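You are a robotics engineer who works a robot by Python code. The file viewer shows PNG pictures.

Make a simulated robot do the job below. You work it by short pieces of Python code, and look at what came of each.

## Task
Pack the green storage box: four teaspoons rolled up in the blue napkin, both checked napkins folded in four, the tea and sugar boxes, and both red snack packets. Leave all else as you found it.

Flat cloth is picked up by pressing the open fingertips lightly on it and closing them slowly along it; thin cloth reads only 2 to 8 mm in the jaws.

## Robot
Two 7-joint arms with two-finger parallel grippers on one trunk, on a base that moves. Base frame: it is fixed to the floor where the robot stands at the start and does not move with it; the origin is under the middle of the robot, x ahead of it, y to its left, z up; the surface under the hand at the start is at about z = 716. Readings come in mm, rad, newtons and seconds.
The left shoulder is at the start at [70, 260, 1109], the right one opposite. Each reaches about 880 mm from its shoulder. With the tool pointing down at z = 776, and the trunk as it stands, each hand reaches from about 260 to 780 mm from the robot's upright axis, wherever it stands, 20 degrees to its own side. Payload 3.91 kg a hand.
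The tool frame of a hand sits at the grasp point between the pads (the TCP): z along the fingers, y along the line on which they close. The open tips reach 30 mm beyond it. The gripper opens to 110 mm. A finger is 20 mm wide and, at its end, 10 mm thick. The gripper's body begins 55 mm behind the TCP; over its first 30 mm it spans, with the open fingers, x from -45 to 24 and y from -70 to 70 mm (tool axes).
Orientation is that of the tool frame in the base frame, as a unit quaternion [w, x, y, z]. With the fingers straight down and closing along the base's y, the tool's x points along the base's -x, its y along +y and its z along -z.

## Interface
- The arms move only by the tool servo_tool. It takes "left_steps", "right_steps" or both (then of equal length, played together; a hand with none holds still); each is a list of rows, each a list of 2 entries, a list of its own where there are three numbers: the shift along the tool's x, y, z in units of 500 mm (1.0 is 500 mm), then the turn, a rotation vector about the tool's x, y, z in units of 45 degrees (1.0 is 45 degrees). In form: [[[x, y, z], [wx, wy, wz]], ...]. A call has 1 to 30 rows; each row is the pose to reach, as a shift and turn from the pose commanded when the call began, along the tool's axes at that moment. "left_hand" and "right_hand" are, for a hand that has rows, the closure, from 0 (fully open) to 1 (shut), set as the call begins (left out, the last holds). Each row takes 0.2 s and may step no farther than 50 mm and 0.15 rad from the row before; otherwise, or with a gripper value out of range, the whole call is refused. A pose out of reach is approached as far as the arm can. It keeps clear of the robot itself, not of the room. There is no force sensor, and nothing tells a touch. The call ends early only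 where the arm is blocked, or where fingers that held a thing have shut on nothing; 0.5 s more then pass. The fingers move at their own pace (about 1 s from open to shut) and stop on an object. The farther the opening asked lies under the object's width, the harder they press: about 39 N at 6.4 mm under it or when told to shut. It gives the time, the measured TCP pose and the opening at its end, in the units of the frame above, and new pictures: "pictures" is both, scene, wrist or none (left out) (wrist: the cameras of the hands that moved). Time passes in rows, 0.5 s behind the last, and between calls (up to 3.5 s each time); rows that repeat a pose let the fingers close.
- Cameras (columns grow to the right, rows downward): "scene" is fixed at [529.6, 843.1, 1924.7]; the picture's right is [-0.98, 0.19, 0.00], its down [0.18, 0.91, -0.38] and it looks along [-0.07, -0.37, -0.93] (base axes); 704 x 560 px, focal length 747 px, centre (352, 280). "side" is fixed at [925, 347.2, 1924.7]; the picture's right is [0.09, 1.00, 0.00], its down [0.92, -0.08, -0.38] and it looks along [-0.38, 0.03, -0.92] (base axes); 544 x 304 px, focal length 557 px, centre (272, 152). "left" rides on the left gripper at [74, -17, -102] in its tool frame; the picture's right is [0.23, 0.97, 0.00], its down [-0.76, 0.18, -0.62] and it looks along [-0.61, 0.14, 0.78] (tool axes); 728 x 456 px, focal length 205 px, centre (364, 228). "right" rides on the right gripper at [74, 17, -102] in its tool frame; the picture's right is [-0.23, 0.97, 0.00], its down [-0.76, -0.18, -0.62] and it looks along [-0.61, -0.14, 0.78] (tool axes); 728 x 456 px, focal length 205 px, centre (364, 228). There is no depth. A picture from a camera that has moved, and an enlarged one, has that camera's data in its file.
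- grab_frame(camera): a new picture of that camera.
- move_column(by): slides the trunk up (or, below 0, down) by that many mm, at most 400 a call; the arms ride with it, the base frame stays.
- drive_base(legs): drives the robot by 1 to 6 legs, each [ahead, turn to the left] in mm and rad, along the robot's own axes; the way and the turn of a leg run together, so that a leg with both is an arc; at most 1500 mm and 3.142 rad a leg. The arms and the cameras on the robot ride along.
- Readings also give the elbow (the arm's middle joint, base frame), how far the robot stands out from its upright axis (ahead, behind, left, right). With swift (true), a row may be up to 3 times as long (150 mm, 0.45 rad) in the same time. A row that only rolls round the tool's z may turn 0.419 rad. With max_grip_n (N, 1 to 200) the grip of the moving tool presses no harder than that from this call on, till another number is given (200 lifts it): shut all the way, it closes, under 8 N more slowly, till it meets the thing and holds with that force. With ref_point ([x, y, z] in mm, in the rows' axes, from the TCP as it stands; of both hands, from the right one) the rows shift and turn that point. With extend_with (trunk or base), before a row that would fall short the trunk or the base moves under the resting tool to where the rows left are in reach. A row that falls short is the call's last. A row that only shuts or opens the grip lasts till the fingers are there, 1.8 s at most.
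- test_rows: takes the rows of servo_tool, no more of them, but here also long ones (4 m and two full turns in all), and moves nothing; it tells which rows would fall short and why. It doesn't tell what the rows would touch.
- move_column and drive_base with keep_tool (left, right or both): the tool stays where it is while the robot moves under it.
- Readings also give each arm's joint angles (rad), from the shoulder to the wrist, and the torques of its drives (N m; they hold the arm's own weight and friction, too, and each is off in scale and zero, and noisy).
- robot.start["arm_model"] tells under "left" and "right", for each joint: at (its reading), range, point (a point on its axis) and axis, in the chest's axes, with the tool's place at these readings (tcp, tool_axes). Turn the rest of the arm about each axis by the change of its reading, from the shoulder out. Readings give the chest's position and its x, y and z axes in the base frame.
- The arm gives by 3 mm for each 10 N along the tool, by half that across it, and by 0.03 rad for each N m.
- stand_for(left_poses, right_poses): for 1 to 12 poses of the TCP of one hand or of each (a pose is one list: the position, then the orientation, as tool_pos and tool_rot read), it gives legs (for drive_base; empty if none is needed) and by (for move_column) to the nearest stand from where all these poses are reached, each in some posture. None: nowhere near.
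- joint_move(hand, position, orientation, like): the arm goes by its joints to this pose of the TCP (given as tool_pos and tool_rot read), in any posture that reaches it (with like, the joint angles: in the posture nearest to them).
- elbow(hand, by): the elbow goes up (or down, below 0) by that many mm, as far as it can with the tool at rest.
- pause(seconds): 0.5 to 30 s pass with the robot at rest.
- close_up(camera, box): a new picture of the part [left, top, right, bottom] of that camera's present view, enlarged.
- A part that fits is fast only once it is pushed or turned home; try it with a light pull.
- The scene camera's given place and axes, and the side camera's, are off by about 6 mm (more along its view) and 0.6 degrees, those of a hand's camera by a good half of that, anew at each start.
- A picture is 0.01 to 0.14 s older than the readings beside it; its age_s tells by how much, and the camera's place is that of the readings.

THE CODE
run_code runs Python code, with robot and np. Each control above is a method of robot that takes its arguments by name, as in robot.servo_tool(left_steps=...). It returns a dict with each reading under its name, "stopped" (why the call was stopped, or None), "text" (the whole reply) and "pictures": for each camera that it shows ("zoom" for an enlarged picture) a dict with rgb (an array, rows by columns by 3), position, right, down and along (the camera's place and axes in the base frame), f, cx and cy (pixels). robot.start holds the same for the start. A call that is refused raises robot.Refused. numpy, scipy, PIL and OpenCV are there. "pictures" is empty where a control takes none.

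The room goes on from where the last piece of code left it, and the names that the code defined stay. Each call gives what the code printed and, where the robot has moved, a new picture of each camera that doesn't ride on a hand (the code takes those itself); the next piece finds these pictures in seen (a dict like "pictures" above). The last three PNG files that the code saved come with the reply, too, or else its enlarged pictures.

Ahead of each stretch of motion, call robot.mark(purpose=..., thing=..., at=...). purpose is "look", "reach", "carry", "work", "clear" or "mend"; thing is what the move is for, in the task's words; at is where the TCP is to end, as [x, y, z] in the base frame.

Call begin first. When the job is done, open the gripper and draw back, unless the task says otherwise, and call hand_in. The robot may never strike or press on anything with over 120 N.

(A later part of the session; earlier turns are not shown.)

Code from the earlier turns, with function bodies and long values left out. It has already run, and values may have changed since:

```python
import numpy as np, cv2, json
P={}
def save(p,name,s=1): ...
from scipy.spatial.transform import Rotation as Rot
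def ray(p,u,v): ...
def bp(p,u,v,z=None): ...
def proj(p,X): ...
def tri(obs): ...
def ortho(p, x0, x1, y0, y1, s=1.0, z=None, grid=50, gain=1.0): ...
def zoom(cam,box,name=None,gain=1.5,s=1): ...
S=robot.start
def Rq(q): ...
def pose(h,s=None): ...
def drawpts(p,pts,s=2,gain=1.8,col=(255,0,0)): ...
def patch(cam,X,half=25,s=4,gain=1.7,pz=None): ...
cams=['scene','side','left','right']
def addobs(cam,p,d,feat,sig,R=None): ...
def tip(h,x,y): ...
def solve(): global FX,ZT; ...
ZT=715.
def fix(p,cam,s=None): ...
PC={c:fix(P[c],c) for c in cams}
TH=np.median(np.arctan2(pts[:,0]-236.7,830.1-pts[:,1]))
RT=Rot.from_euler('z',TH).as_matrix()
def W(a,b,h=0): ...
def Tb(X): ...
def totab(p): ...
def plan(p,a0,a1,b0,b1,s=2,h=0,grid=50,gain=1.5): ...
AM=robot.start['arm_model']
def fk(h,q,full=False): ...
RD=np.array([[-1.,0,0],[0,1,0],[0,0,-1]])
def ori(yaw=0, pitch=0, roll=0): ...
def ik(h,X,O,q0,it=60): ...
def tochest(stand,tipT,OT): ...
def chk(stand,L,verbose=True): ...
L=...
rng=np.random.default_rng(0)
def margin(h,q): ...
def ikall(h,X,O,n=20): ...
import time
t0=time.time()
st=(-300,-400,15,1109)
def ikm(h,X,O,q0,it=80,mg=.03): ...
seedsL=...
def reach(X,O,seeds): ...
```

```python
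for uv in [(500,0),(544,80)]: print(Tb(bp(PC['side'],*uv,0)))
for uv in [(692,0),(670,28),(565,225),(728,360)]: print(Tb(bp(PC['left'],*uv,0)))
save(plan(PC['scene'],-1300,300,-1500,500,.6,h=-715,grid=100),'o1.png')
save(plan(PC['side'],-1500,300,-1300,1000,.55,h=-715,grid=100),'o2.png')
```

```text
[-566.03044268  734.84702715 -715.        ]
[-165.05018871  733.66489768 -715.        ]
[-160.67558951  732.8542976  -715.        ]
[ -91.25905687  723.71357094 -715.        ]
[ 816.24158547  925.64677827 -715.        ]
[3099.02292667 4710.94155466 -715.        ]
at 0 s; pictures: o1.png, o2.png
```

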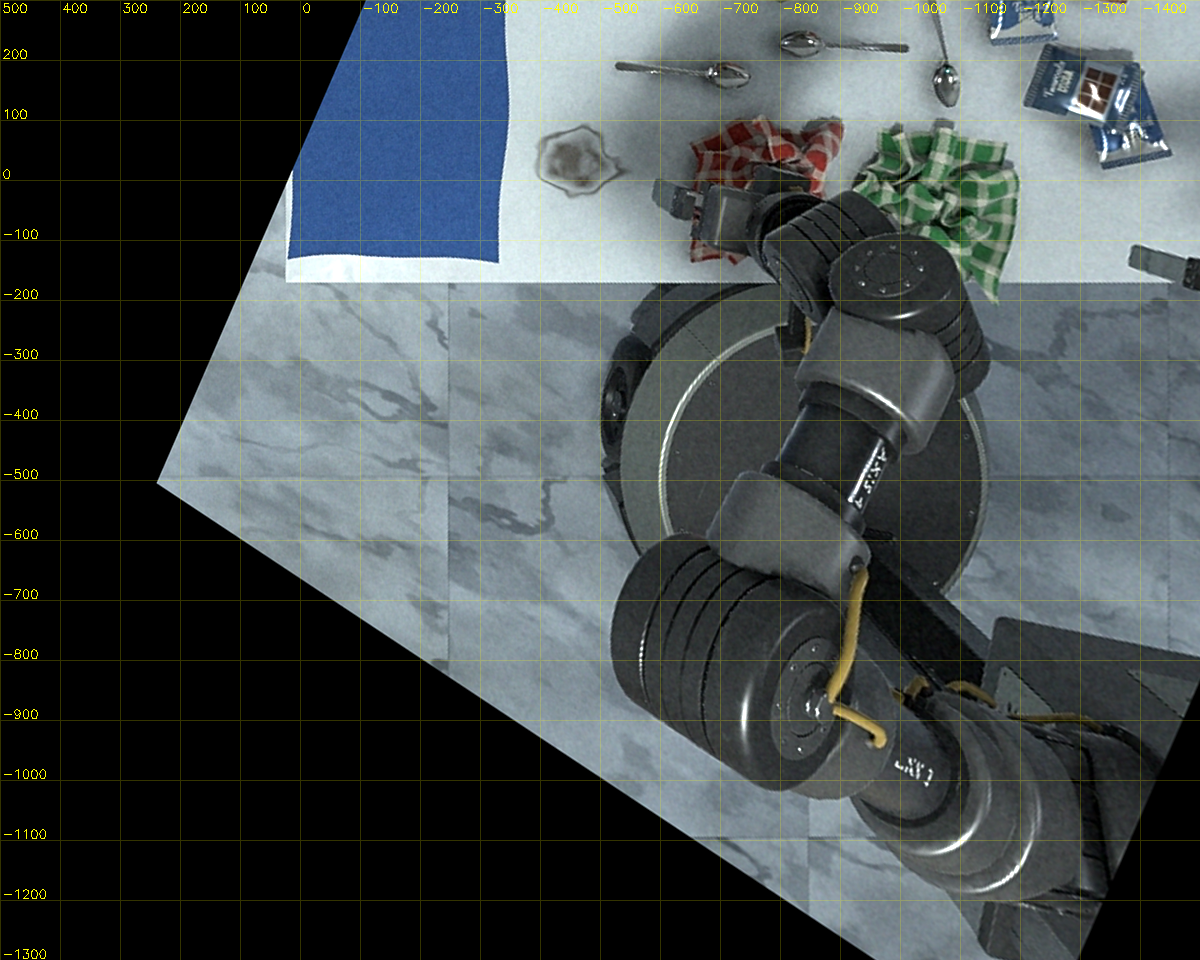

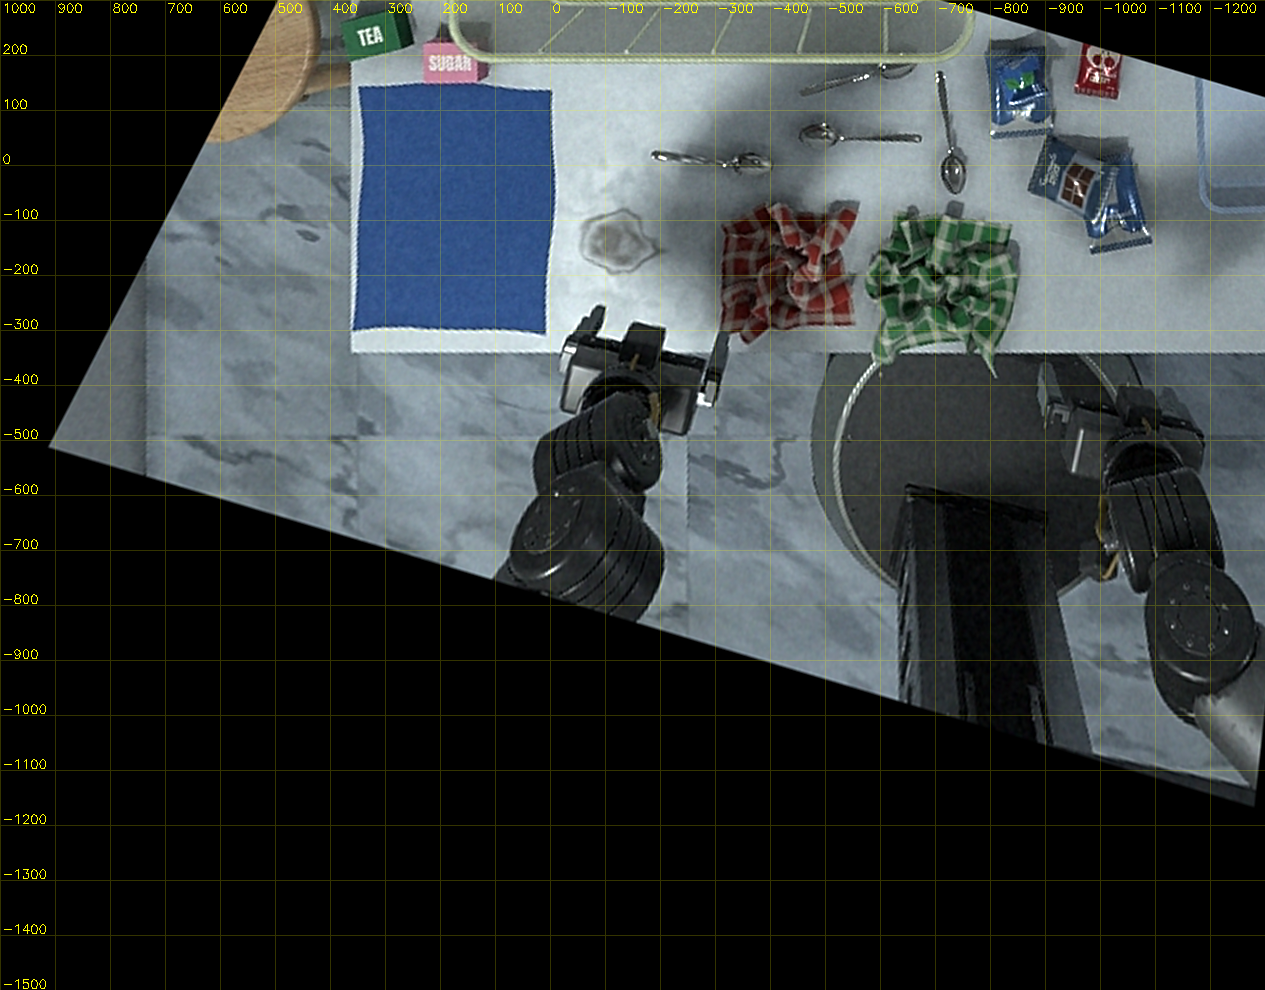

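```python
def best(h,st,tp,O,n=6):
    X,Oc=tochest(st,tp,O); res=[]
    base=[[2.0,0.,-2.3,1.7,-.7,.4],[1.7,.3,-2.1,2.,-1.,0],[1.7,-.2,-2.4,1.1,-.7,.9]]
    for b_ in base:
        for q7 in(-2,0,2):
            q,e=ik(h,X,Oc,b_+[q7],50)
            if e<1: res.append(q)
    if not res: return None
    return max(res,key=lambda q:margin(h,q).min())
L=[('right',(219,-418,4),ori(-95)),('right',(318,-583,4),ori(-74,12)),('right',(248,-583,4),ori(-92)),('right',(252,-682,4),ori(-172)),('right',(100,-105,5),ori(-90)),
('left',(35,-35,0),ori(0,10)),('right',(35,-190,0),ori(0,10)),('left',(120,-35,20),ori(0,-40)),('right',(120,-190,20),ori(0,-40)),
('left',(290,-40,0),ori(0,0)),('right',(290,-195,0),ori(0,0)),('left',(-10,-35,30),ori(0,0)),('right',(-10,-190,30),ori(0,0))]
for st in [(-335,-280,12,1109),(-335,-230,5,1109),(-330,-200,0,1109),(-320,-330,18,1109)]:
    print(st)
    for h,tp,O in L:
        q=best(h,st,tp,O); print('  ',h,tp,None if q is None else q.round(2))
```

```text
(-335, -280, 12, 1109)
   right (219, -418, 4) [ 1.69  0.52 -2.16  1.76 -1.04  0.01 -1.64]
   right (318, -583, 4) [ 1.73  0.82 -2.27  1.57 -0.87 -0.06 -2.47]
   right (248, -583, 4) [ 1.76  0.84 -2.27  1.67 -1.    0.07 -2.09]
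   right (252, -682, 4) [ 1.73  1.02 -2.22  1.53 -1.06  0.1  -0.99]
   right (100, -105, 5) [ 1.61 -0.27 -2.    1.37 -1.14  0.12 -1.28]
   left (35, -35, 0) None
   right (35, -190, 0) [ 1.7  -0.25 -2.13  1.95 -1.1  -0.21 -2.35]
   left (120, -35, 20) None
   right (120, -190, 20) [ 1.54 -0.21 -2.29  0.85 -1.2   1.11  2.82]
   left (290, -40, 0) [ 1.54 -0.11 -2.23  0.65 -1.11  0.49  2.24]
   right (290, -195, 0) [ 1.54 -0.15 -2.1   0.77 -1.17  0.35  2.77]
   left (-10, -35, 30) None
   right (-10, -190, 30) [ 1.74 -0.2  -2.03  2.02 -1.06 -0.05 -2.34]
(-335, -230, 5, 1109)
   right (219, -418, 4) [ 1.69  0.46 -2.16  1.66 -1.03  0.06 -1.78]
   right (318, -583, 4) [ 1.7   0.7  -2.26  1.4  -0.85  0.04 -2.6 ]
   right (248, -583, 4) [ 1.73  0.73 -2.27  1.5  -0.99  0.16 -2.24]
   right (252, -682, 4) [ 1.69  0.86 -2.21  1.32 -1.05  0.21 -1.14]
   right (100, -105, 5) [ 1.61 -0.28 -2.    1.42 -1.14  0.1  -1.34]
   left (35, -35, 0) [ 1.71  0.25 -2.27  2.3  -1.01 -0.48 -2.88]
   right (35, -190, 0) [ 1.71 -0.24 -2.13  2.   -1.09 -0.25 -2.44]
   left (120, -35, 20) [ 1.58 -0.07 -2.43  0.95 -1.41  1.03  2.26]
   right (120, -190, 20) [ 1.58 -0.29 -2.43  0.87 -1.09  1.2   2.82]
   left (290, -40, 0) [ 1.58  0.06 -2.13  0.95 -1.11  0.32  2.45]
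   right (290, -195, 0) [ 1.53 -0.23 -2.14  0.68 -1.16  0.4   2.67]
   left (-10, -35, 30) [ 1.77  0.28 -2.2   2.38 -1.02 -0.26 -2.83]
   right (-10, -190, 30) [ 1.75 -0.19 -2.04  2.07 -1.05 -0.07 -2.42]
(-330, -200, 0, 1109)
   right (219, -418, 4) [ 1.68  0.4  -2.16  1.59 -1.03  0.1  -1.87]
   right (318, -583, 4) [ 1.68  0.61 -2.25  1.28 -0.83  0.11 -2.68]
   right (248, -583, 4) [ 1.71  0.64 -2.26  1.39 -0.99  0.21 -2.33]
   right (252, -682, 4) [ 1.65  0.75 -2.2   1.16 -1.06  0.27 -1.25]
   right (100, -105, 5) [ 1.62 -0.3  -2.    1.45 -1.13  0.1  -1.38]
   left (35, -35, 0) [ 1.74  0.17 -2.35  2.36 -0.96 -0.53 -2.69]
   right (35, -190, 0) [ 1.71 -0.25 -2.13  2.02 -1.08 -0.27 -2.5 ]
   left (120, -35, 20) [ 1.66  0.07 -2.41  1.24 -1.13  0.97  2.61]
   right (120, -190, 20) [ 1.58 -0.36 -2.5   0.83 -1.08  1.26  2.76]
   left (290, -40, 0) [ 1.6   0.17 -2.1   1.13 -1.1   0.24  2.59]
   right (290, -195, 0) [ 1.58 -0.3  -2.33  0.74 -1.01  0.54  2.76]
   left (-10, -35, 30) [ 1.79  0.22 -2.24  2.45 -0.98 -0.31 -2.66]
   right (-10, -190, 30) [ 1.75 -0.2  -2.04  2.09 -1.05 -0.09 -2.48]
(-320, -330, 18, 1109)
   right (219, -418, 4) [ 1.69  0.55 -2.15  1.87 -1.05 -0.04 -1.46]
   right (318, -583, 4) [ 1.76  0.91 -2.28  1.75 -0.91 -0.17 -2.31]
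   right (248, -583, 4) [ 1.77  0.93 -2.28  1.85 -1.02 -0.02 -1.93]
   right (252, -682, 4) [ 1.78  1.15 -2.25  1.75 -1.07  0.   -0.82]
   right (100, -105, 5) [ 1.6  -0.28 -2.    1.32 -1.16  0.13 -1.21]
   left (35, -35, 0) [ 1.56  0.46 -1.99  2.17 -1.18 -0.41  2.91]
   right (35, -190, 0) [ 1.7  -0.28 -2.12  1.9  -1.12 -0.17 -2.25]
   left (120, -35, 20) None
   right (120, -190, 20) [ 1.5  -0.13 -2.09  0.88 -1.3   0.94  2.87]
   left (290, -40, 0) [ 1.51 -0.22 -2.38  0.45 -1.09  0.66  2.13]
   right (290, -195, 0) [ 1.55 -0.08 -2.06  0.88 -1.17  0.29  2.91]
   left (-10, -35, 30) None
   right (-10, -190, 30) [ 1.74 -0.23 -2.01  1.97 -1.07 -0.03 -2.24]
at 0 s; pictures: none, as the robot has not moved
```

```python
from scipy.spatial.transform import Slerp
from scipy.interpolate import PchipInterpolator
CMD={h:pose(h) for h in('left','right')}
for h in CMD: CMD[h]=(CMD[h][0],CMD[h][1])
def tipT(h,s=None):
    t,R=pose(h,s); return Tb(t+R[:,2]*30)
def eul(RTab):
    # inverse of ori: yaw,pitch,roll
    r,p,y=Rot.from_matrix(RTab@RD.T).as_euler('XYZ',degrees=True); return np.array([y,-p,r])
def standnow():
    c=Tb(S['chest position']); ax=np.array(S['chest axes'][0]); return (c[0],c[1],np.degrees(np.arctan2(ax[1],ax[0])-TH),S['chest position'][2])
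def rep():
    print('t',S['time'],'stopped',S['stopped'],'stand',np.round(standnow(),1))
    for h in('left','right'):
        print(' ',h,'tip',tipT(h).round(1),'ypr',eul(RT.T@pose(h)[1]).round(1),'gap',S[h+'_finger_gap'],'cmd-meas',(RT.T@(CMD[h][0]-pose(h)[0])).round(1),'q',np.round(S[h+'_joint angles'],2))
def sync(hs=('left','right')):
    for h in hs: CMD[h]=pose(h)
def upd(r):
    global S; S=r; return r
def legs_to(a,b,hd,back=False):
    a0,b0,h0,_=standnow(); d=np.hypot(a-a0,b-b0); g=np.degrees(np.arctan2(b-b0,a-a0))
    if back: g+=180; d=-d
    w=lambda x:(x+180)%360-180
    return [[0,float(np.radians(w(g-h0)))],[float(d),0],[0,float(np.radians(w(hd-g)))]]
def mark(p,thing,tp,O=None):
    X=W(*tp)-(RT@O[:,2]*30 if O is not None else np.array([0,0,-30.]))
    robot.mark(purpose=p,thing=thing,at=[float(round(v,1)) for v in X])
lg=legs_to(-335,-220,3); print(lg)
mark('reach','teaspoons',(219,-418,4))
r=upd(robot.drive_base(legs=lg)); sync(); rep(); print(r['text'])
```

```text
[[0, 1.6565552862946156], [548.5084984499664, 0], [0, -1.400187567162704]]
t 10.7 stopped None stand [-332.6 -223.5    2.2 1109.2]
  left tip [ 77.  258.8 188.6] ypr [ 2.2 -0.  -0. ] gap 110.0 cmd-meas [0. 0. 0.] q [-0.58  2.2   0.4   2.02 -1.09  0.34  2.41]
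  right tip [ 121.5 -173.6  176.1] ypr [ 2.1 -0.  -0. ] gap 110.0 cmd-meas [0. 0. 0.] q [ 2.28 -0.23 -2.29  1.76 -0.58  0.53 -2.71]
time: 10.7
left_tool_pos: [259.7, 1099.1, 933.6]
left_tool_rot: [0.0, -0.121, 0.993, 0.0]
left_finger_gap: 110.0
left_joint angles: [-0.585, 2.204, 0.398, 2.019, -1.087, 0.344, 2.412]
left_joint torques: [11.37, 11.53, 6.73, -3.01, -0.13, 0.13, -0.06]
left_elbow: [39.0, 1138.0, 1288.0]
right_tool_pos: [390.9, 684.7, 921.1]
right_tool_rot: [0.0, -0.12, 0.993, 0.0]
right_finger_gap: 110.0
right_joint angles: [2.276, -0.227, -2.292, 1.759, -0.585, 0.531, -2.71]
right_joint torques: [19.28, 6.97, 2.53, -4.96, -0.42, -0.34, -0.01]
right_elbow: [343.0, 482.0, 1329.0]
trunk travel left (down, up): [-619.0, 321.0]
robot x, y, heading: [-44.0, 546.3, 0.241]
stands out: [510.0, 280.0, 640.0, 330.0]
chest position: [-43.7, 543.9, 1109.2]
chest axes: [[0.9706, 0.2406, 0.0001], [-0.2406, 0.9706, -0.0007], [-0.0002, 0.0007, 1.0]]
at 11 s; pictures: scene, side
```

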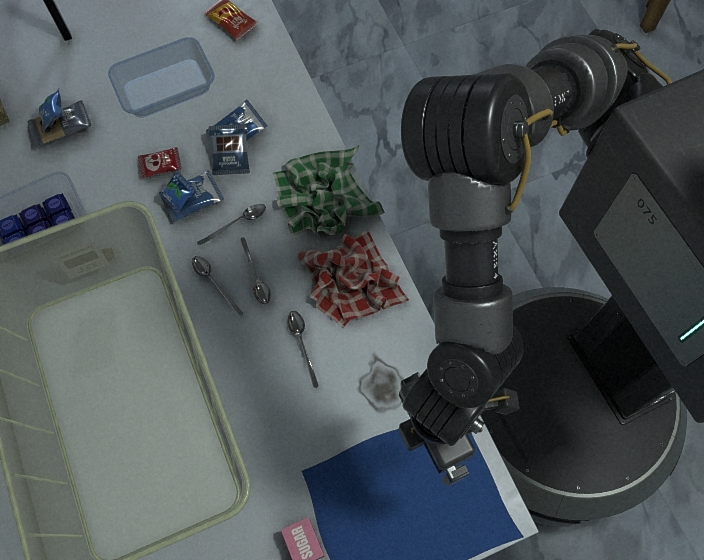

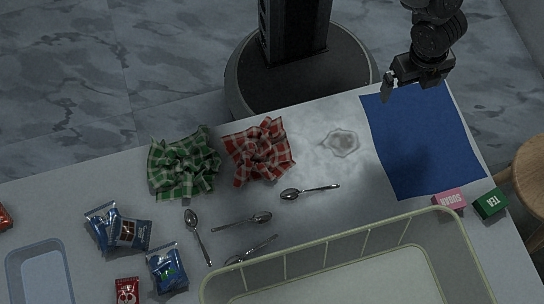

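```python
def grab(c):
    p=robot.grab_frame(camera=c)['pictures'][c]; P[c]=p; PC[c]=fix(p,c); return PC[c]
for c in cams: grab(c)
def montage(names,cs,name):
    cols=[]
    for n in names:
        col=[]
        for c in cs:
            im,z=patch(c,FX[n])
            if z is not None:
                X=FX[n]; im=ortho(fix(z,c),X[0]-25,X[0]+25,X[1]-25,X[1]+25,4,z=X[2],grid=0,gain=1.5)
            im=im.copy(); cv2.putText(im,n+' '+c,(3,14),0,.45,(255,255,0),1); im[:,0]=255; im[0]=255; cv2.drawMarker(im,(100,100),(255,0,0),0,9,1); col.append(im)
        cols.append(np.vstack(col))
    save(np.hstack(cols),name)
montage(['B1','B2','B3','B4','R3','S1','ST'],['left','right'],'m0.png')
save(np.clip(P['right']['rgb']*1.5,0,255).astype('u1'),'r.png',1.5)
```

```text
Traceback (most recent call last):
  File "code17", line 16, in <module>
    montage(['B1','B2','B3','B4','R3','S1','ST'],['left','right'],'m0.png')
    ~~~~~~~^^^^^^^^^^^^^^^^^^^^^^^^^^^^^^^^^^^^^^^^^^^^^^^^^^^^^^^^^^^^^^^^
  File "code17", line 14, in montage
    cols.append(np.vstack(col))
                ~~~~~~~~~^^^^^
ValueError: all the input array dimensions except for the concatenation axis must match exactly, but along dimension 1, the array at index 0 has size 200 and the array at index 1 has size 199
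at 11 s; pictures: 083_zoom.png, 084_zoom.png, 085_zoom.png
```

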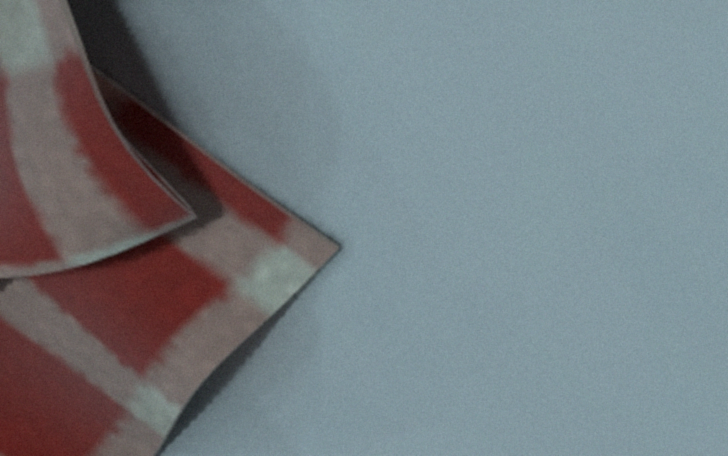

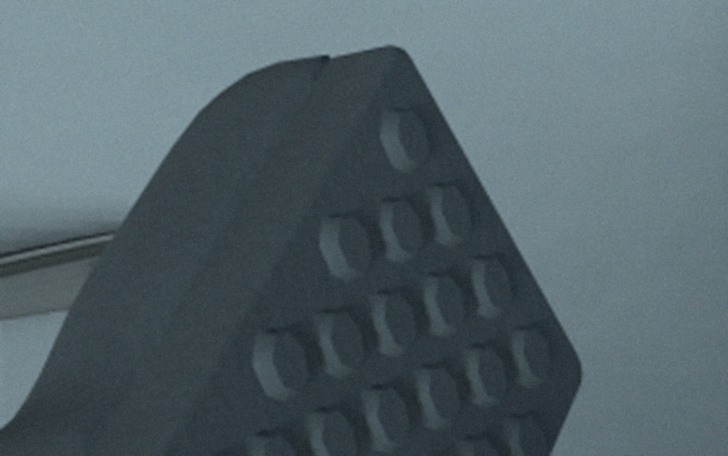

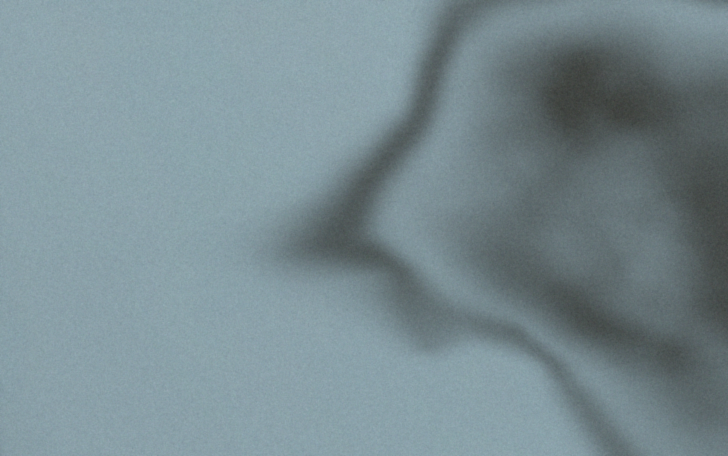

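```python
def montage(names,cs,name):
    cols=[]
    for n in names:
        col=[]
        for c in cs:
            im,z=patch(c,np.round(FX[n]))
            if z is not None:
                X=FX[n]; im=ortho(fix(z,c),X[0]-25,X[0]+25.01,X[1]-25,X[1]+25.01,4,z=X[2],grid=0,gain=1.5)
            im=im.copy(); cv2.putText(im,n+' '+c,(3,14),0,.45,(255,255,0),1); im[:,0]=255; im[0]=255; cv2.drawMarker(im,(100,100),(255,0,0),0,9,1); col.append(im)
        cols.append(np.vstack(col))
    save(np.hstack(cols),name)
montage(['B1','B2','B3','B4','R3','R1','ST'],['left','right'],'m0.png')
save(np.clip(P['right']['rgb']*1.5,0,255).astype('u1'),'r.png',1.5)
```

```text
at 11 s; pictures: m0.png, r.png
```

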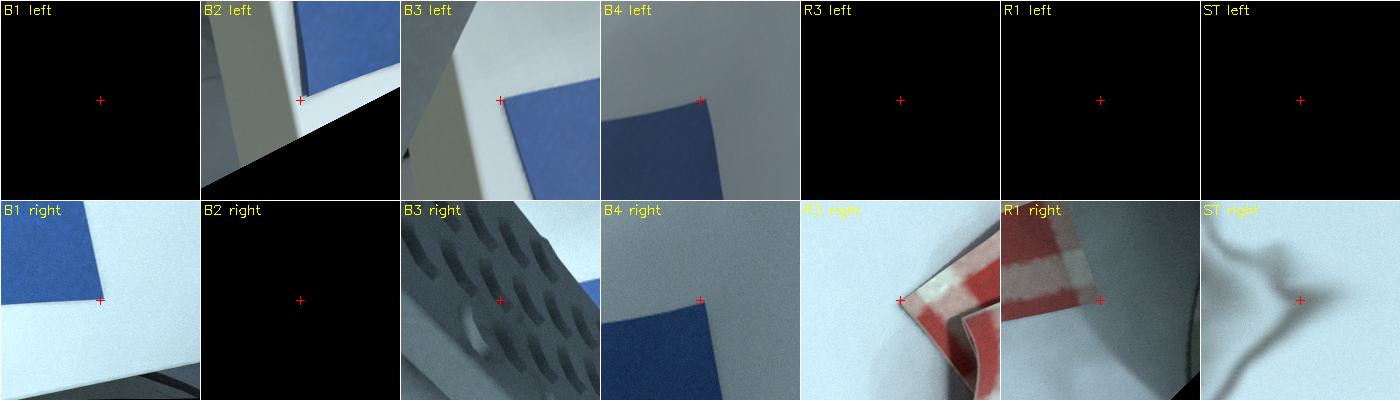

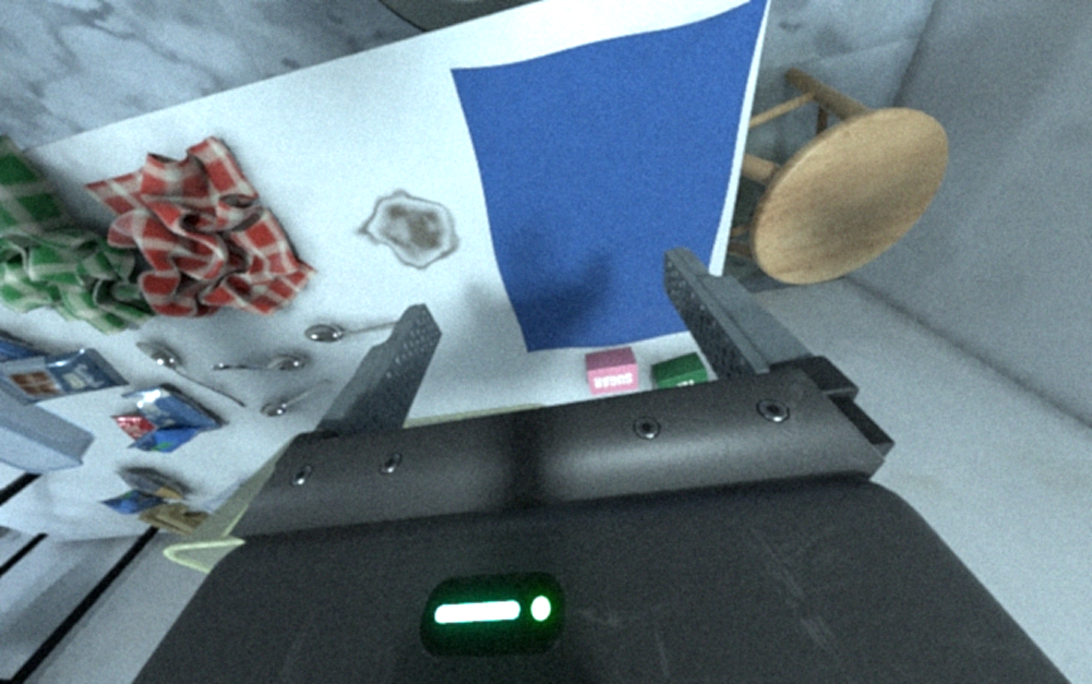

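```python
def st6(h,near=None):
    v=np.r_[tipT(h),eul(RT.T@pose(h)[1])]
    if near is not None: v[3]+=360*np.round((near-v[3])/360)
    return v
CT={h:st6(h) for h in('left','right')}
def P6(v):
    O=RT@ori(*v[3:6]); return W(*v[:3])-O[:,2]*30,O
def sync(hs=('left','right')):
    for h in hs: CT[h]=st6(h,CT[h][3]); CMD[h]=P6(CT[h])
sync()
def mkpath(wps,v=42,w=.135,vend=None,hold=0,pre=0):
    # wps: dict hand -> list of 6-vectors (same count). v may be a list per segment
    hs=list(wps); n=len(wps[hs[0]])
    A={h:np.array([CT[h]]+[np.array(x,float) for x in wps[h]]) for h in hs}
    vs=list(v) if np.ndim(v) else [v]*n
    def cost(x,y,vv):
        (p,R),(q,Q)=P6(x),P6(y)
        return max(np.linalg.norm(p-q)/vv,np.linalg.norm(np.array(x[:3])-y[:3])/vv,np.linalg.norm(Rot.from_matrix(R.T@Q).as_rotvec())/w)
    seg=[max(.05,max(max(cost(A[h][i],A[h][i+1],vs[i]),abs(A[h][i][3]-A[h][i+1][3])*np.pi/180/w) for h in hs)) for i in range(n)]
    T=np.r_[0,np.cumsum(seg)]
    f={h:PchipInterpolator(T,A[h],axis=0) for h in hs}
    u=np.linspace(0,T[-1],160); D={h:f[h](u) for h in hs}
    c=[max(cost(D[h][i],D[h][i+1],vs[min(n-1,np.searchsorted(T,(u[i]+u[i+1])/2)-1)]) for h in hs)+1e-6 for i in range(159)]
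    C=np.r_[0,np.cumsum(c)]; Lh=C[-1]
    N=int(np.ceil(Lh+(1.0 if Lh>1.2 else 0))); N=max(N,1)
    sp=np.ones(N)
    if N>=3: sp[0]=.6; sp[-1]=.4
    s=np.cumsum(sp)/sp.sum()*Lh
    ui=np.interp(s,C,u)
    return {h:np.vstack([np.tile(CT[h],(pre,1)),f[h](ui),np.tile(A[h][-1],(hold,1))]) for h in hs}
def rows(h,pts,start=None):
    p0,R0=P6(CT[h] if start is None else start); out=[]
    for x in pts:
        p,R=P6(x); out.append([(R0.T@(p-p0)/500).tolist(),(Rot.from_matrix(R0.T@R).as_rotvec()/(np.pi/4)).tolist()])
    return out
def play(path,gl=None,gr=None,**kw):
    N=len(next(iter(path.values()))); k=0; nch=int(np.ceil(N/30)); step=int(np.ceil(N/nch))
    while k<N:
        a={h+'_steps':rows(h,path[h][k:k+step]) for h in path}
        if k==0:
            if gl is not None: a['left_hand']=float(np.clip(1-gl/110,0,1))
            if gr is not None: a['right_hand']=float(np.clip(1-gr/110,0,1))
        r=upd(robot.servo_tool(**a,**kw))
        for h in path: CT[h]=np.array(path[h][min(k+step,N)-1]); CMD[h]=P6(CT[h])
        if r['stopped']:
            print('STOPPED',r['stopped']); print(r['text'][:600]); sync(list(path)); return False
        k+=step
    return True
def test(path):
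    N=len(next(iter(path.values()))); idx=np.unique(np.linspace(0,N-1,min(N,30)).round().astype(int))
    r=robot.test_rows(**{h+'_steps':rows(h,path[h][idx]) for h in path}); return r['text']
def go(L=None,R=None,gl=None,gr=None,v=42,w=.135,hold=0,pre=0,check=True,**kw):
    wps={}
    if L is not None: wps['left']=L
    if R is not None: wps['right']=R
    path=mkpath(wps,v,w,hold=hold,pre=pre)
    if check:
        t=test(path)
        if check=='only': print(len(next(iter(path.values()))),t); return
        if 'short' in t and not ok_text(t): print('TEST:',t); raise Exception('not reachable')
    return play(path,gl,gr,**kw)
def grip(gl=None,gr=None,n=1,**kw):
    path={}
    if gl is not None: path['left']=np.tile(CT['left'],(n,1))
    if gr is not None: path['right']=np.tile(CT['right'],(n,1))
    return play(path,gl,gr,**kw)
SP={1:((226.8,-344.8),(215.5,-483.2)),2:((245.5,-651.5),(250.3,-513.4)),3:((297,-512.5),(334.5,-646.3)),4:((322,-672.6),(185.2,-690))}
def spg(i):
    e,t=map(np.array,SP[i]); d=(t-e)/np.linalg.norm(t-e); return e+72*d,np.degrees(np.arctan2(d[1],d[0]))
for i in SP: print(i,spg(i))
g,y=spg(1)
go(R=[[200,-385,95,-80,0,0],[g[0],g[1],35,y,0,0]],check='only')
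```

```text
1 (array([ 220.94088415, -416.56120652]), np.float64(-94.66769764869201))
2 (array([ 248.00102413, -579.54345146]), np.float64(88.00934776683623))
3 (array([ 316.43065135, -581.82856401]), np.float64(-74.34345937772073))
4 (array([ 250.57543722, -681.68470316]), np.float64(-172.75130164242617))
14 every row is in reach
at 11 s; pictures: scene, side
```

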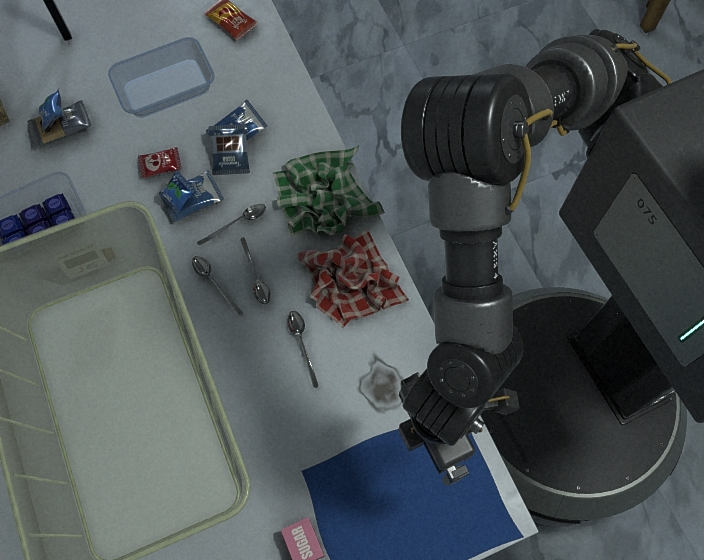

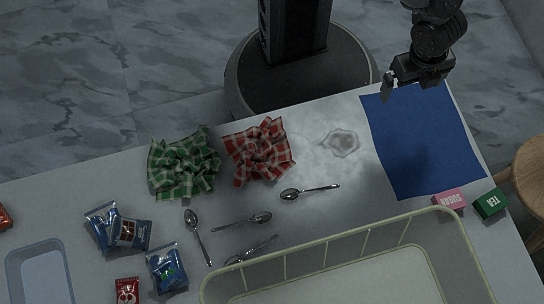

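```python
def ok_text(t): return 'every row is in reach' in t
def go(L=None,R=None,gl=None,gr=None,v=42,w=.135,hold=0,pre=0,check=True,**kw):
    wps={}
    if L is not None: wps['left']=L
    if R is not None: wps['right']=R
    path=mkpath(wps,v,w,hold=hold,pre=pre)
    if check:
        t=test(path)
        if check=='only': print(len(next(iter(path.values()))),t); return
        if not ok_text(t): print('TEST:',t); raise Exception('not reachable')
    return play(path,gl,gr,**kw)
def view(c,name,s=1.5,gain=1.5): save(np.clip(grab(c)['rgb']*float(gain),0,255).astype('u1'),name,s)
mark('reach','teaspoon',(g[0],g[1],4))
go(R=[[200,-385,95,-80,0,0],[g[0],g[1],30,y,0,0]],gr=24); rep()
view('right','r.png')
save(plan(PC['right'],170,270,-500,-320,6,h=10,grid=10),'o.png')
```

```text
t 13.8 stopped None stand [-332.3 -224.3    2.3 1109.2]
  left tip [ 76.9 258.3 189.1] ypr [ 2.3 -0.  -0. ] gap 110.0 cmd-meas [ 0.1  0.5 -0.5] q [-0.58  2.2   0.4   2.02 -1.09  0.34  2.41]
  right tip [ 221.4 -416.8   29.7] ypr [-94.7  -0.   -0.2] gap 24.0 cmd-meas [-0.4  0.1  0.3] q [ 1.77  0.38 -2.21  1.65 -1.    0.14 -1.78]
at 14 s; pictures: scene, side, r.png, o.png
```

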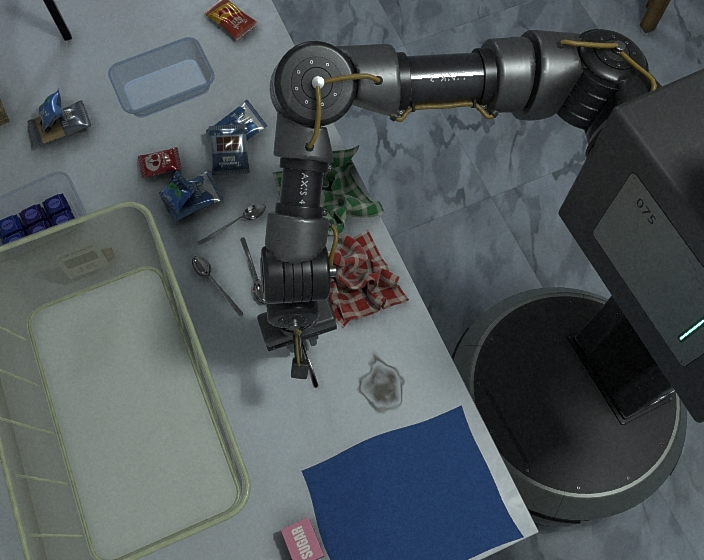

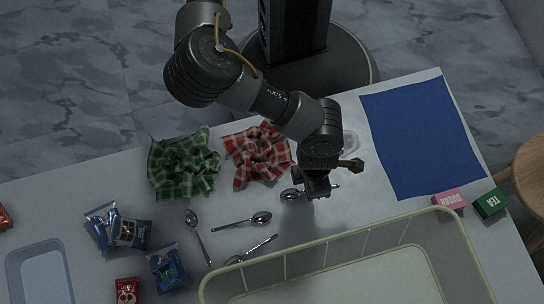

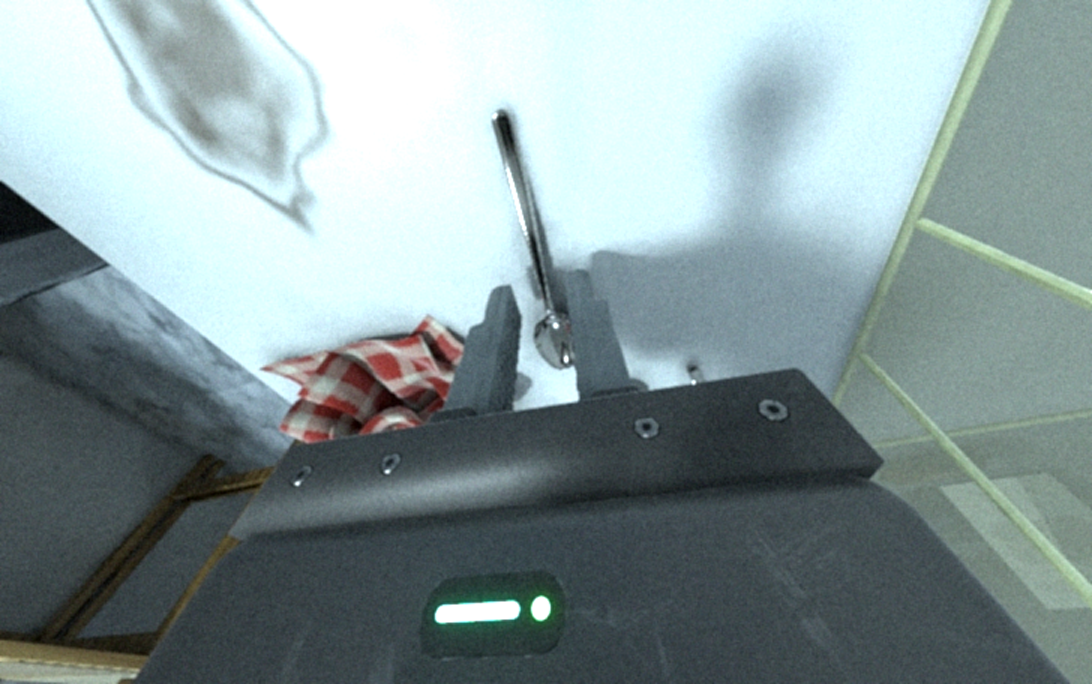

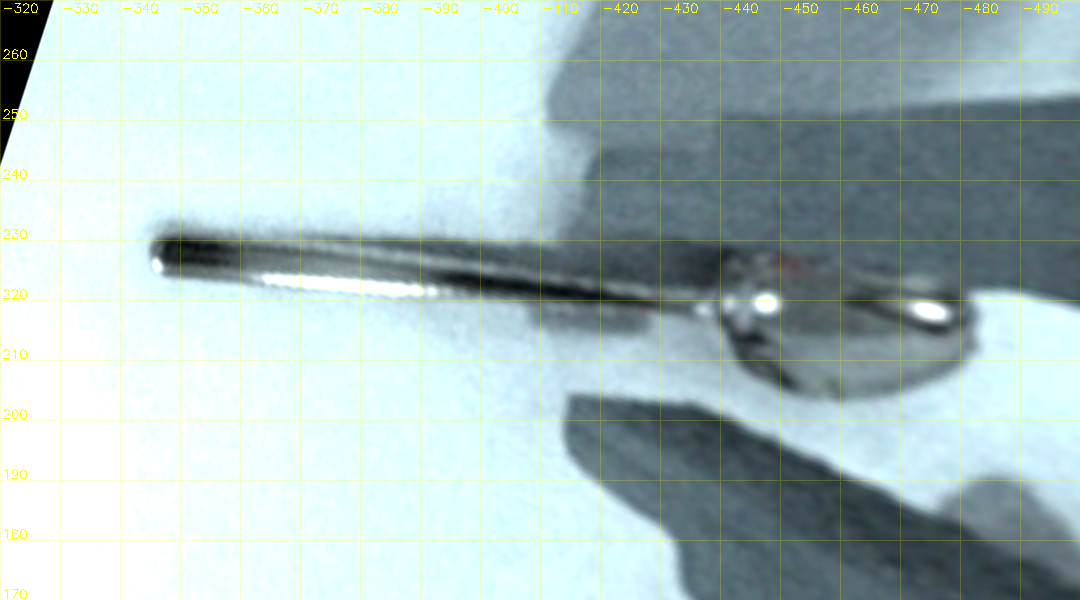

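```python
go(R=[[g[0],g[1],4,y,0,0]],v=20)
grip(gr=0,max_grip_n=20); rep()
SA,SB=116,-118
mark('carry','teaspoon',(SA,SB,6))
go(R=[[g[0]-4,g[1]+12,40,y,0,0],[SA+12,SB-40,50,-91,0,0],[SA,SB,22,-90,0,0]]); rep()
view('right','r.png')
save(plan(PC['right'],60,170,-240,10,5,h=28,grid=10),'o.png')
```

```text
t 16.6 stopped None stand [-332.4 -223.9    2.3 1109.2]
  left tip [ 76.9 258.6 188.8] ypr [ 2.3 -0.  -0. ] gap 110.0 cmd-meas [ 0.1  0.2 -0.2] q [-0.58  2.2   0.4   2.02 -1.09  0.34  2.41]
  right tip [ 221.  -416.6    4. ] ypr [-94.6   0.2   0.1] gap 5.2 cmd-meas [0.1 0.1 0. ] q [ 1.72  0.38 -2.22  1.62 -0.97  0.1  -1.79]
t 19.1 stopped None stand [-332.4 -224.     2.3 1108.9]
  left tip [ 76.9 258.5 188.9] ypr [ 2.2 -0.  -0. ] gap 110.0 cmd-meas [ 0.2  0.3 -0.3] q [-0.58  2.2   0.4   2.02 -1.09  0.34  2.41]
  right tip [ 116.2 -118.4   22. ] ypr [-90.   -0.2   0. ] gap 5.2 cmd-meas [-0.3  0.4  0. ] q [ 1.67 -0.29 -2.03  1.42 -1.1   0.17 -1.38]
at 19 s; pictures: scene, side, r.png, o.png
```

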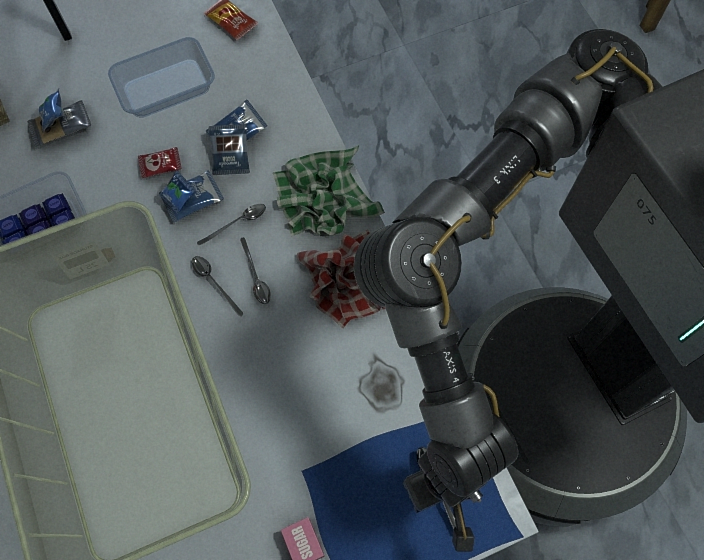

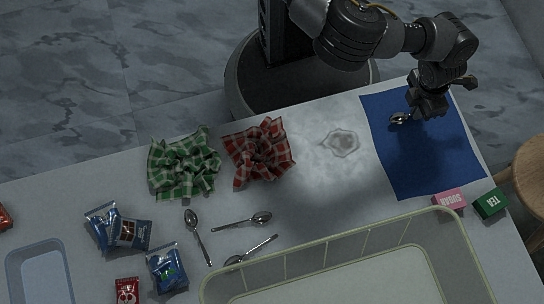

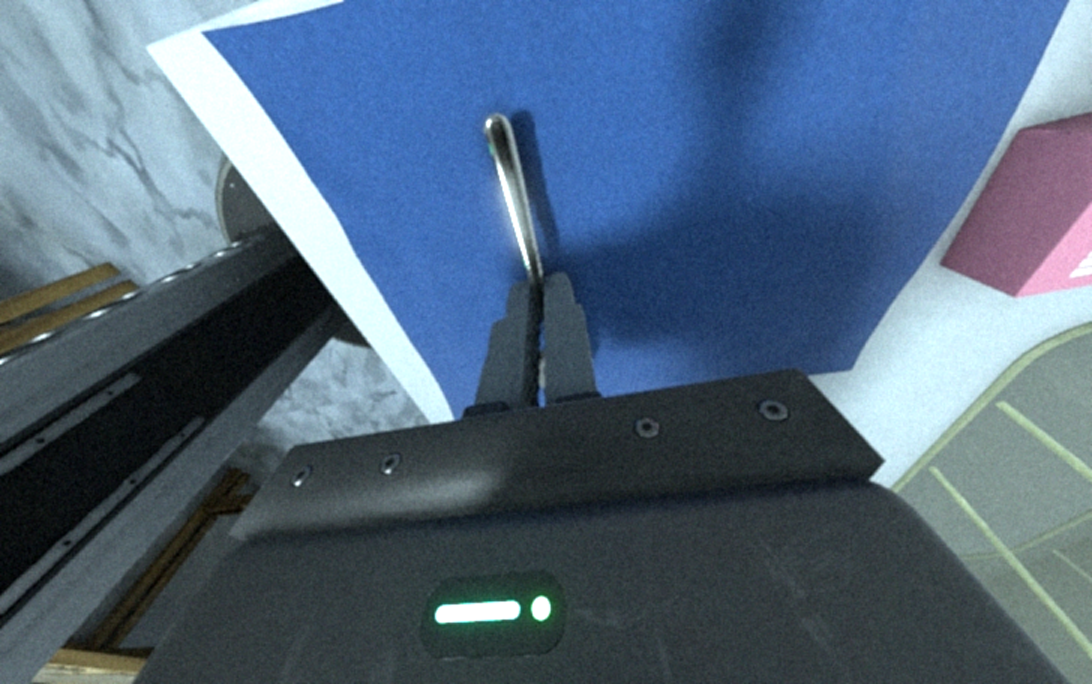

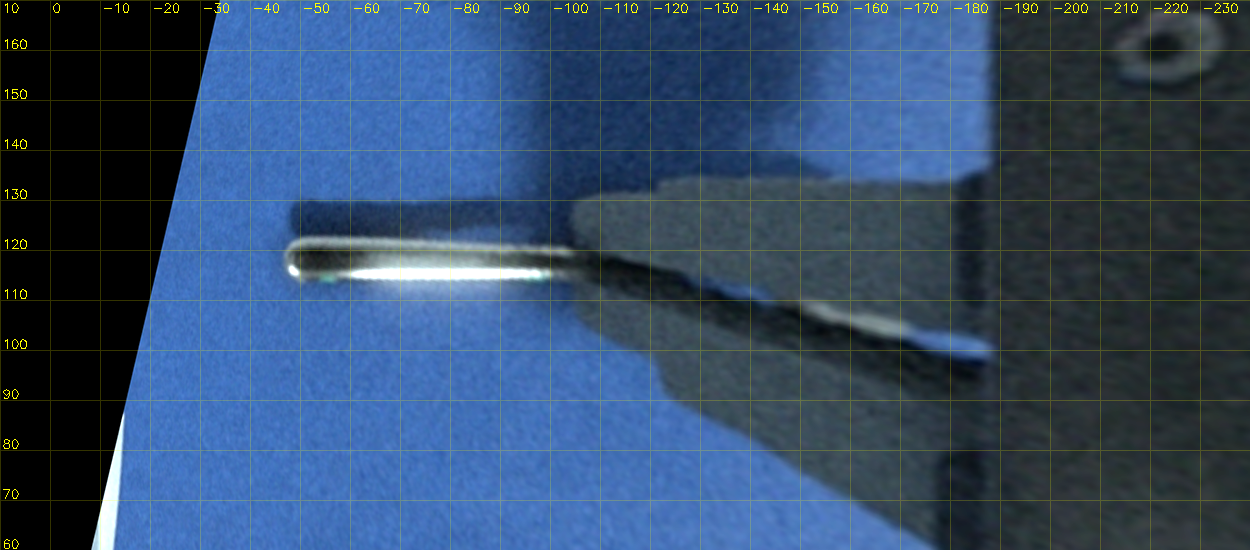

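```python
def tx(yaw,phi):
    # lean about the tool's x
    e=eul(ori(yaw)@Rot.from_euler('x',phi,degrees=True).as_matrix()); e[0]+=360*np.round((yaw-e[0])/360); return list(e)
go(R=[[SA,SB,5.5,-90,0,0]],v=15)
grip(gr=22)
g,y=spg(3); e=tx(y,10); 
if ori(*e)[0,2]<0: e=tx(y,-10)
print(e,ori(*e)[:,2])
mark('reach','teaspoon',(g[0],g[1],4),ori(*e))
zz=ori(*e)[:,2]
go(R=[[SA+3,SB-5,40,-90,0,0],[200,-330,85,-84,5,0],[g[0]-18,g[1]+25,60]+e,list(np.r_[g,4]-zz*24)+e]); rep()
view('right','r.png')
save(plan(PC['right'],270,370,-670,-490,6,h=10,grid=10),'o.png')
z=fix(zoom('side',[350,70,470,150]),'side'); save(plan(z,60,170,-240,10,5,h=8,grid=10),'o2.png')
```

```text
[np.float64(-74.11403594595483), np.float64(9.625366603721346), np.float64(2.724386918720908)] [ 0.16720526  0.04686246 -0.98480775]
t 24.3 stopped None stand [-332.4 -224.1    2.3 1109.2]
  left tip [ 76.9 258.5 188.9] ypr [ 2.3 -0.  -0. ] gap 110.0 cmd-meas [ 0.2  0.3 -0.3] q [-0.58  2.2   0.4   2.02 -1.09  0.34  2.41]
  right tip [ 313.2 -583.    27.9] ypr [-74.    9.7   2.6] gap 22.2 cmd-meas [-0.7 -0.  -0.2] q [ 1.73  0.66 -2.23  1.35 -0.89  0.15 -2.64]
at 24 s; pictures: scene, side, r.png, o.png, o2.png
```

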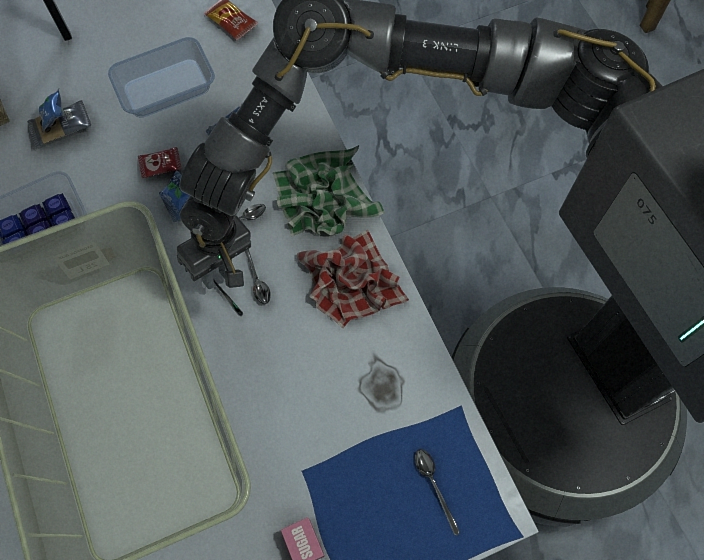

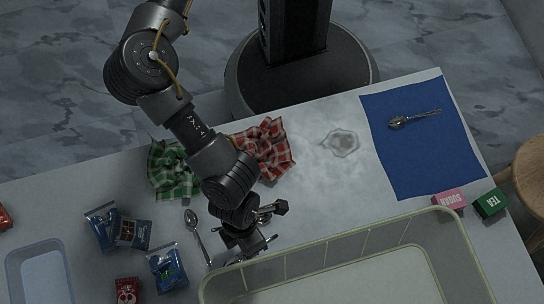

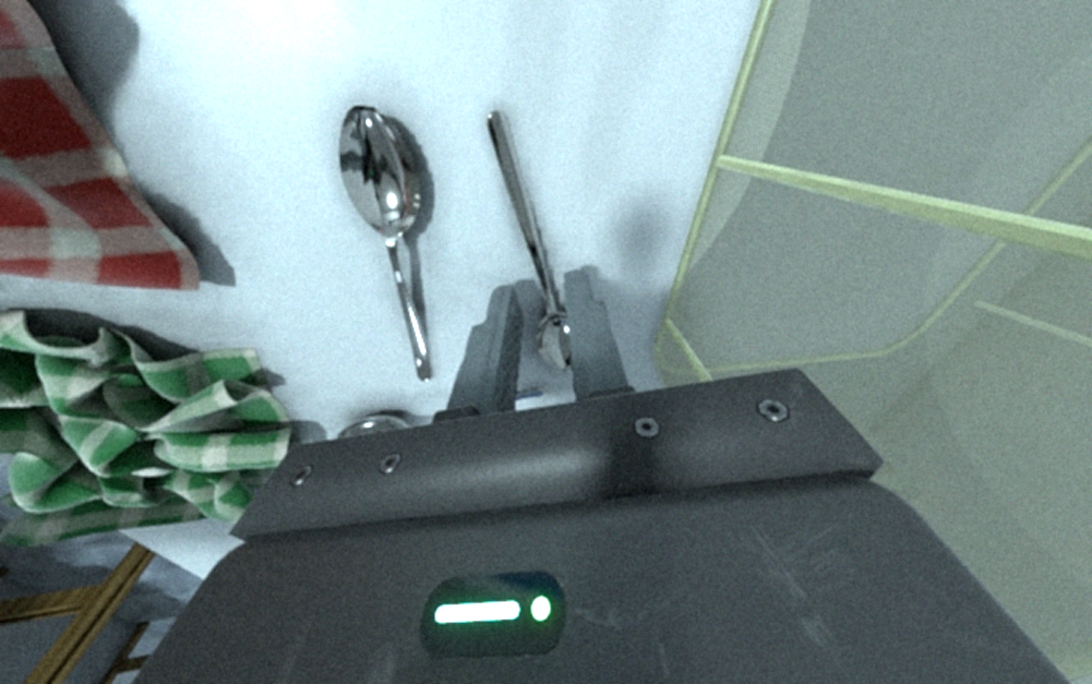

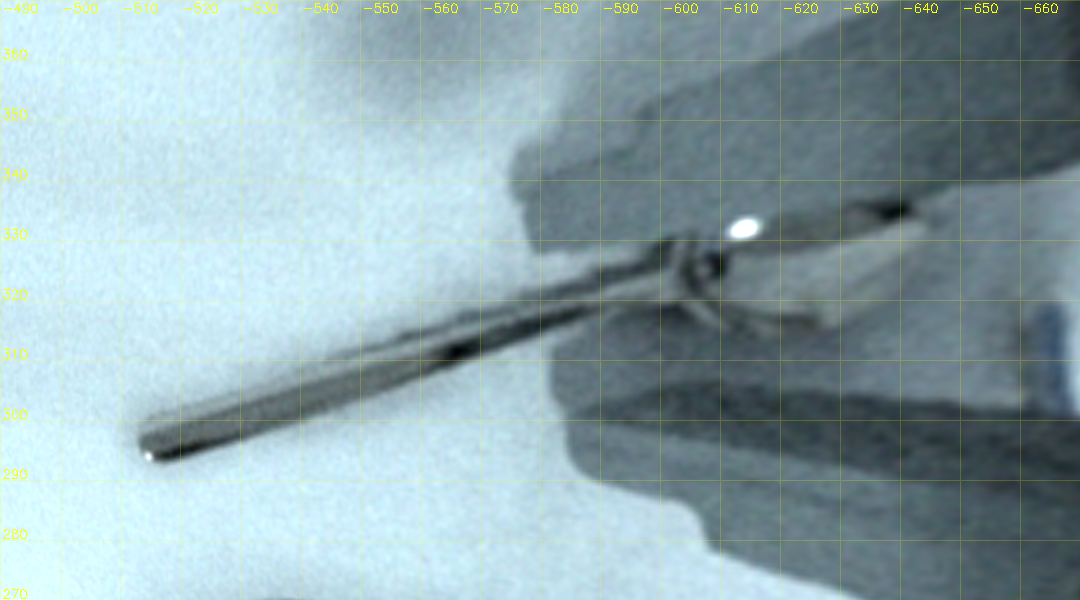

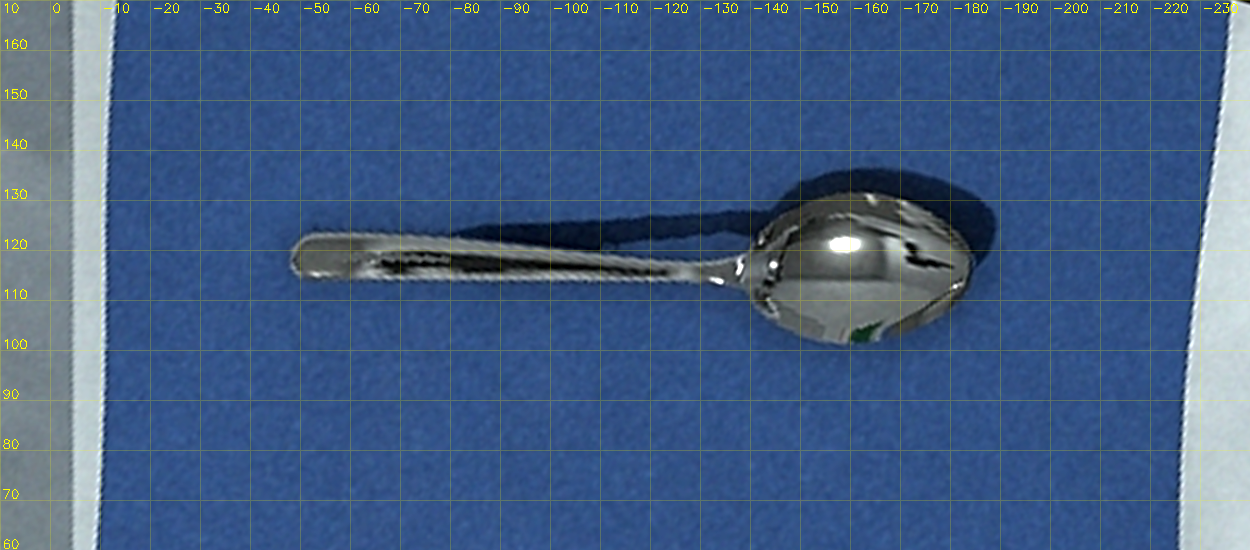

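```python
go(R=[[g[0]+.5,g[1]+.2,5]+e],v=20)
grip(gr=0,max_grip_n=20); print(S['right_finger_gap'])
mark('carry','teaspoon',(SA,SB,16))
go(R=[[g[0]-14,g[1],42]+e,[215,-370,70,-84,4,0],[SA+12,SB-40,55,-90,0,0],[SA+.5,SB,28,-90,0,0]]); rep()
view('right','r.png')
z=fix(zoom('side',[375,90,455,140]),'side'); save(np.clip(z['rgb']*2.,0,255).astype('u1'),'o2.png',2)
```

```text
4.7
t 30.3 stopped None stand [-332.4 -224.     2.3 1109.3]
  left tip [ 76.9 258.5 188.9] ypr [ 2.2 -0.  -0. ] gap 110.0 cmd-meas [ 0.2  0.3 -0.3] q [-0.58  2.2   0.4   2.02 -1.09  0.34  2.41]
  right tip [ 116.4 -119.3   28.4] ypr [-89.8   0.2  -0.1] gap 5.0 cmd-meas [ 0.2  1.2 -0.4] q [ 1.64 -0.26 -1.94  1.41 -1.2   0.12 -1.42]
at 30 s; pictures: scene, side, r.png, o2.png
```

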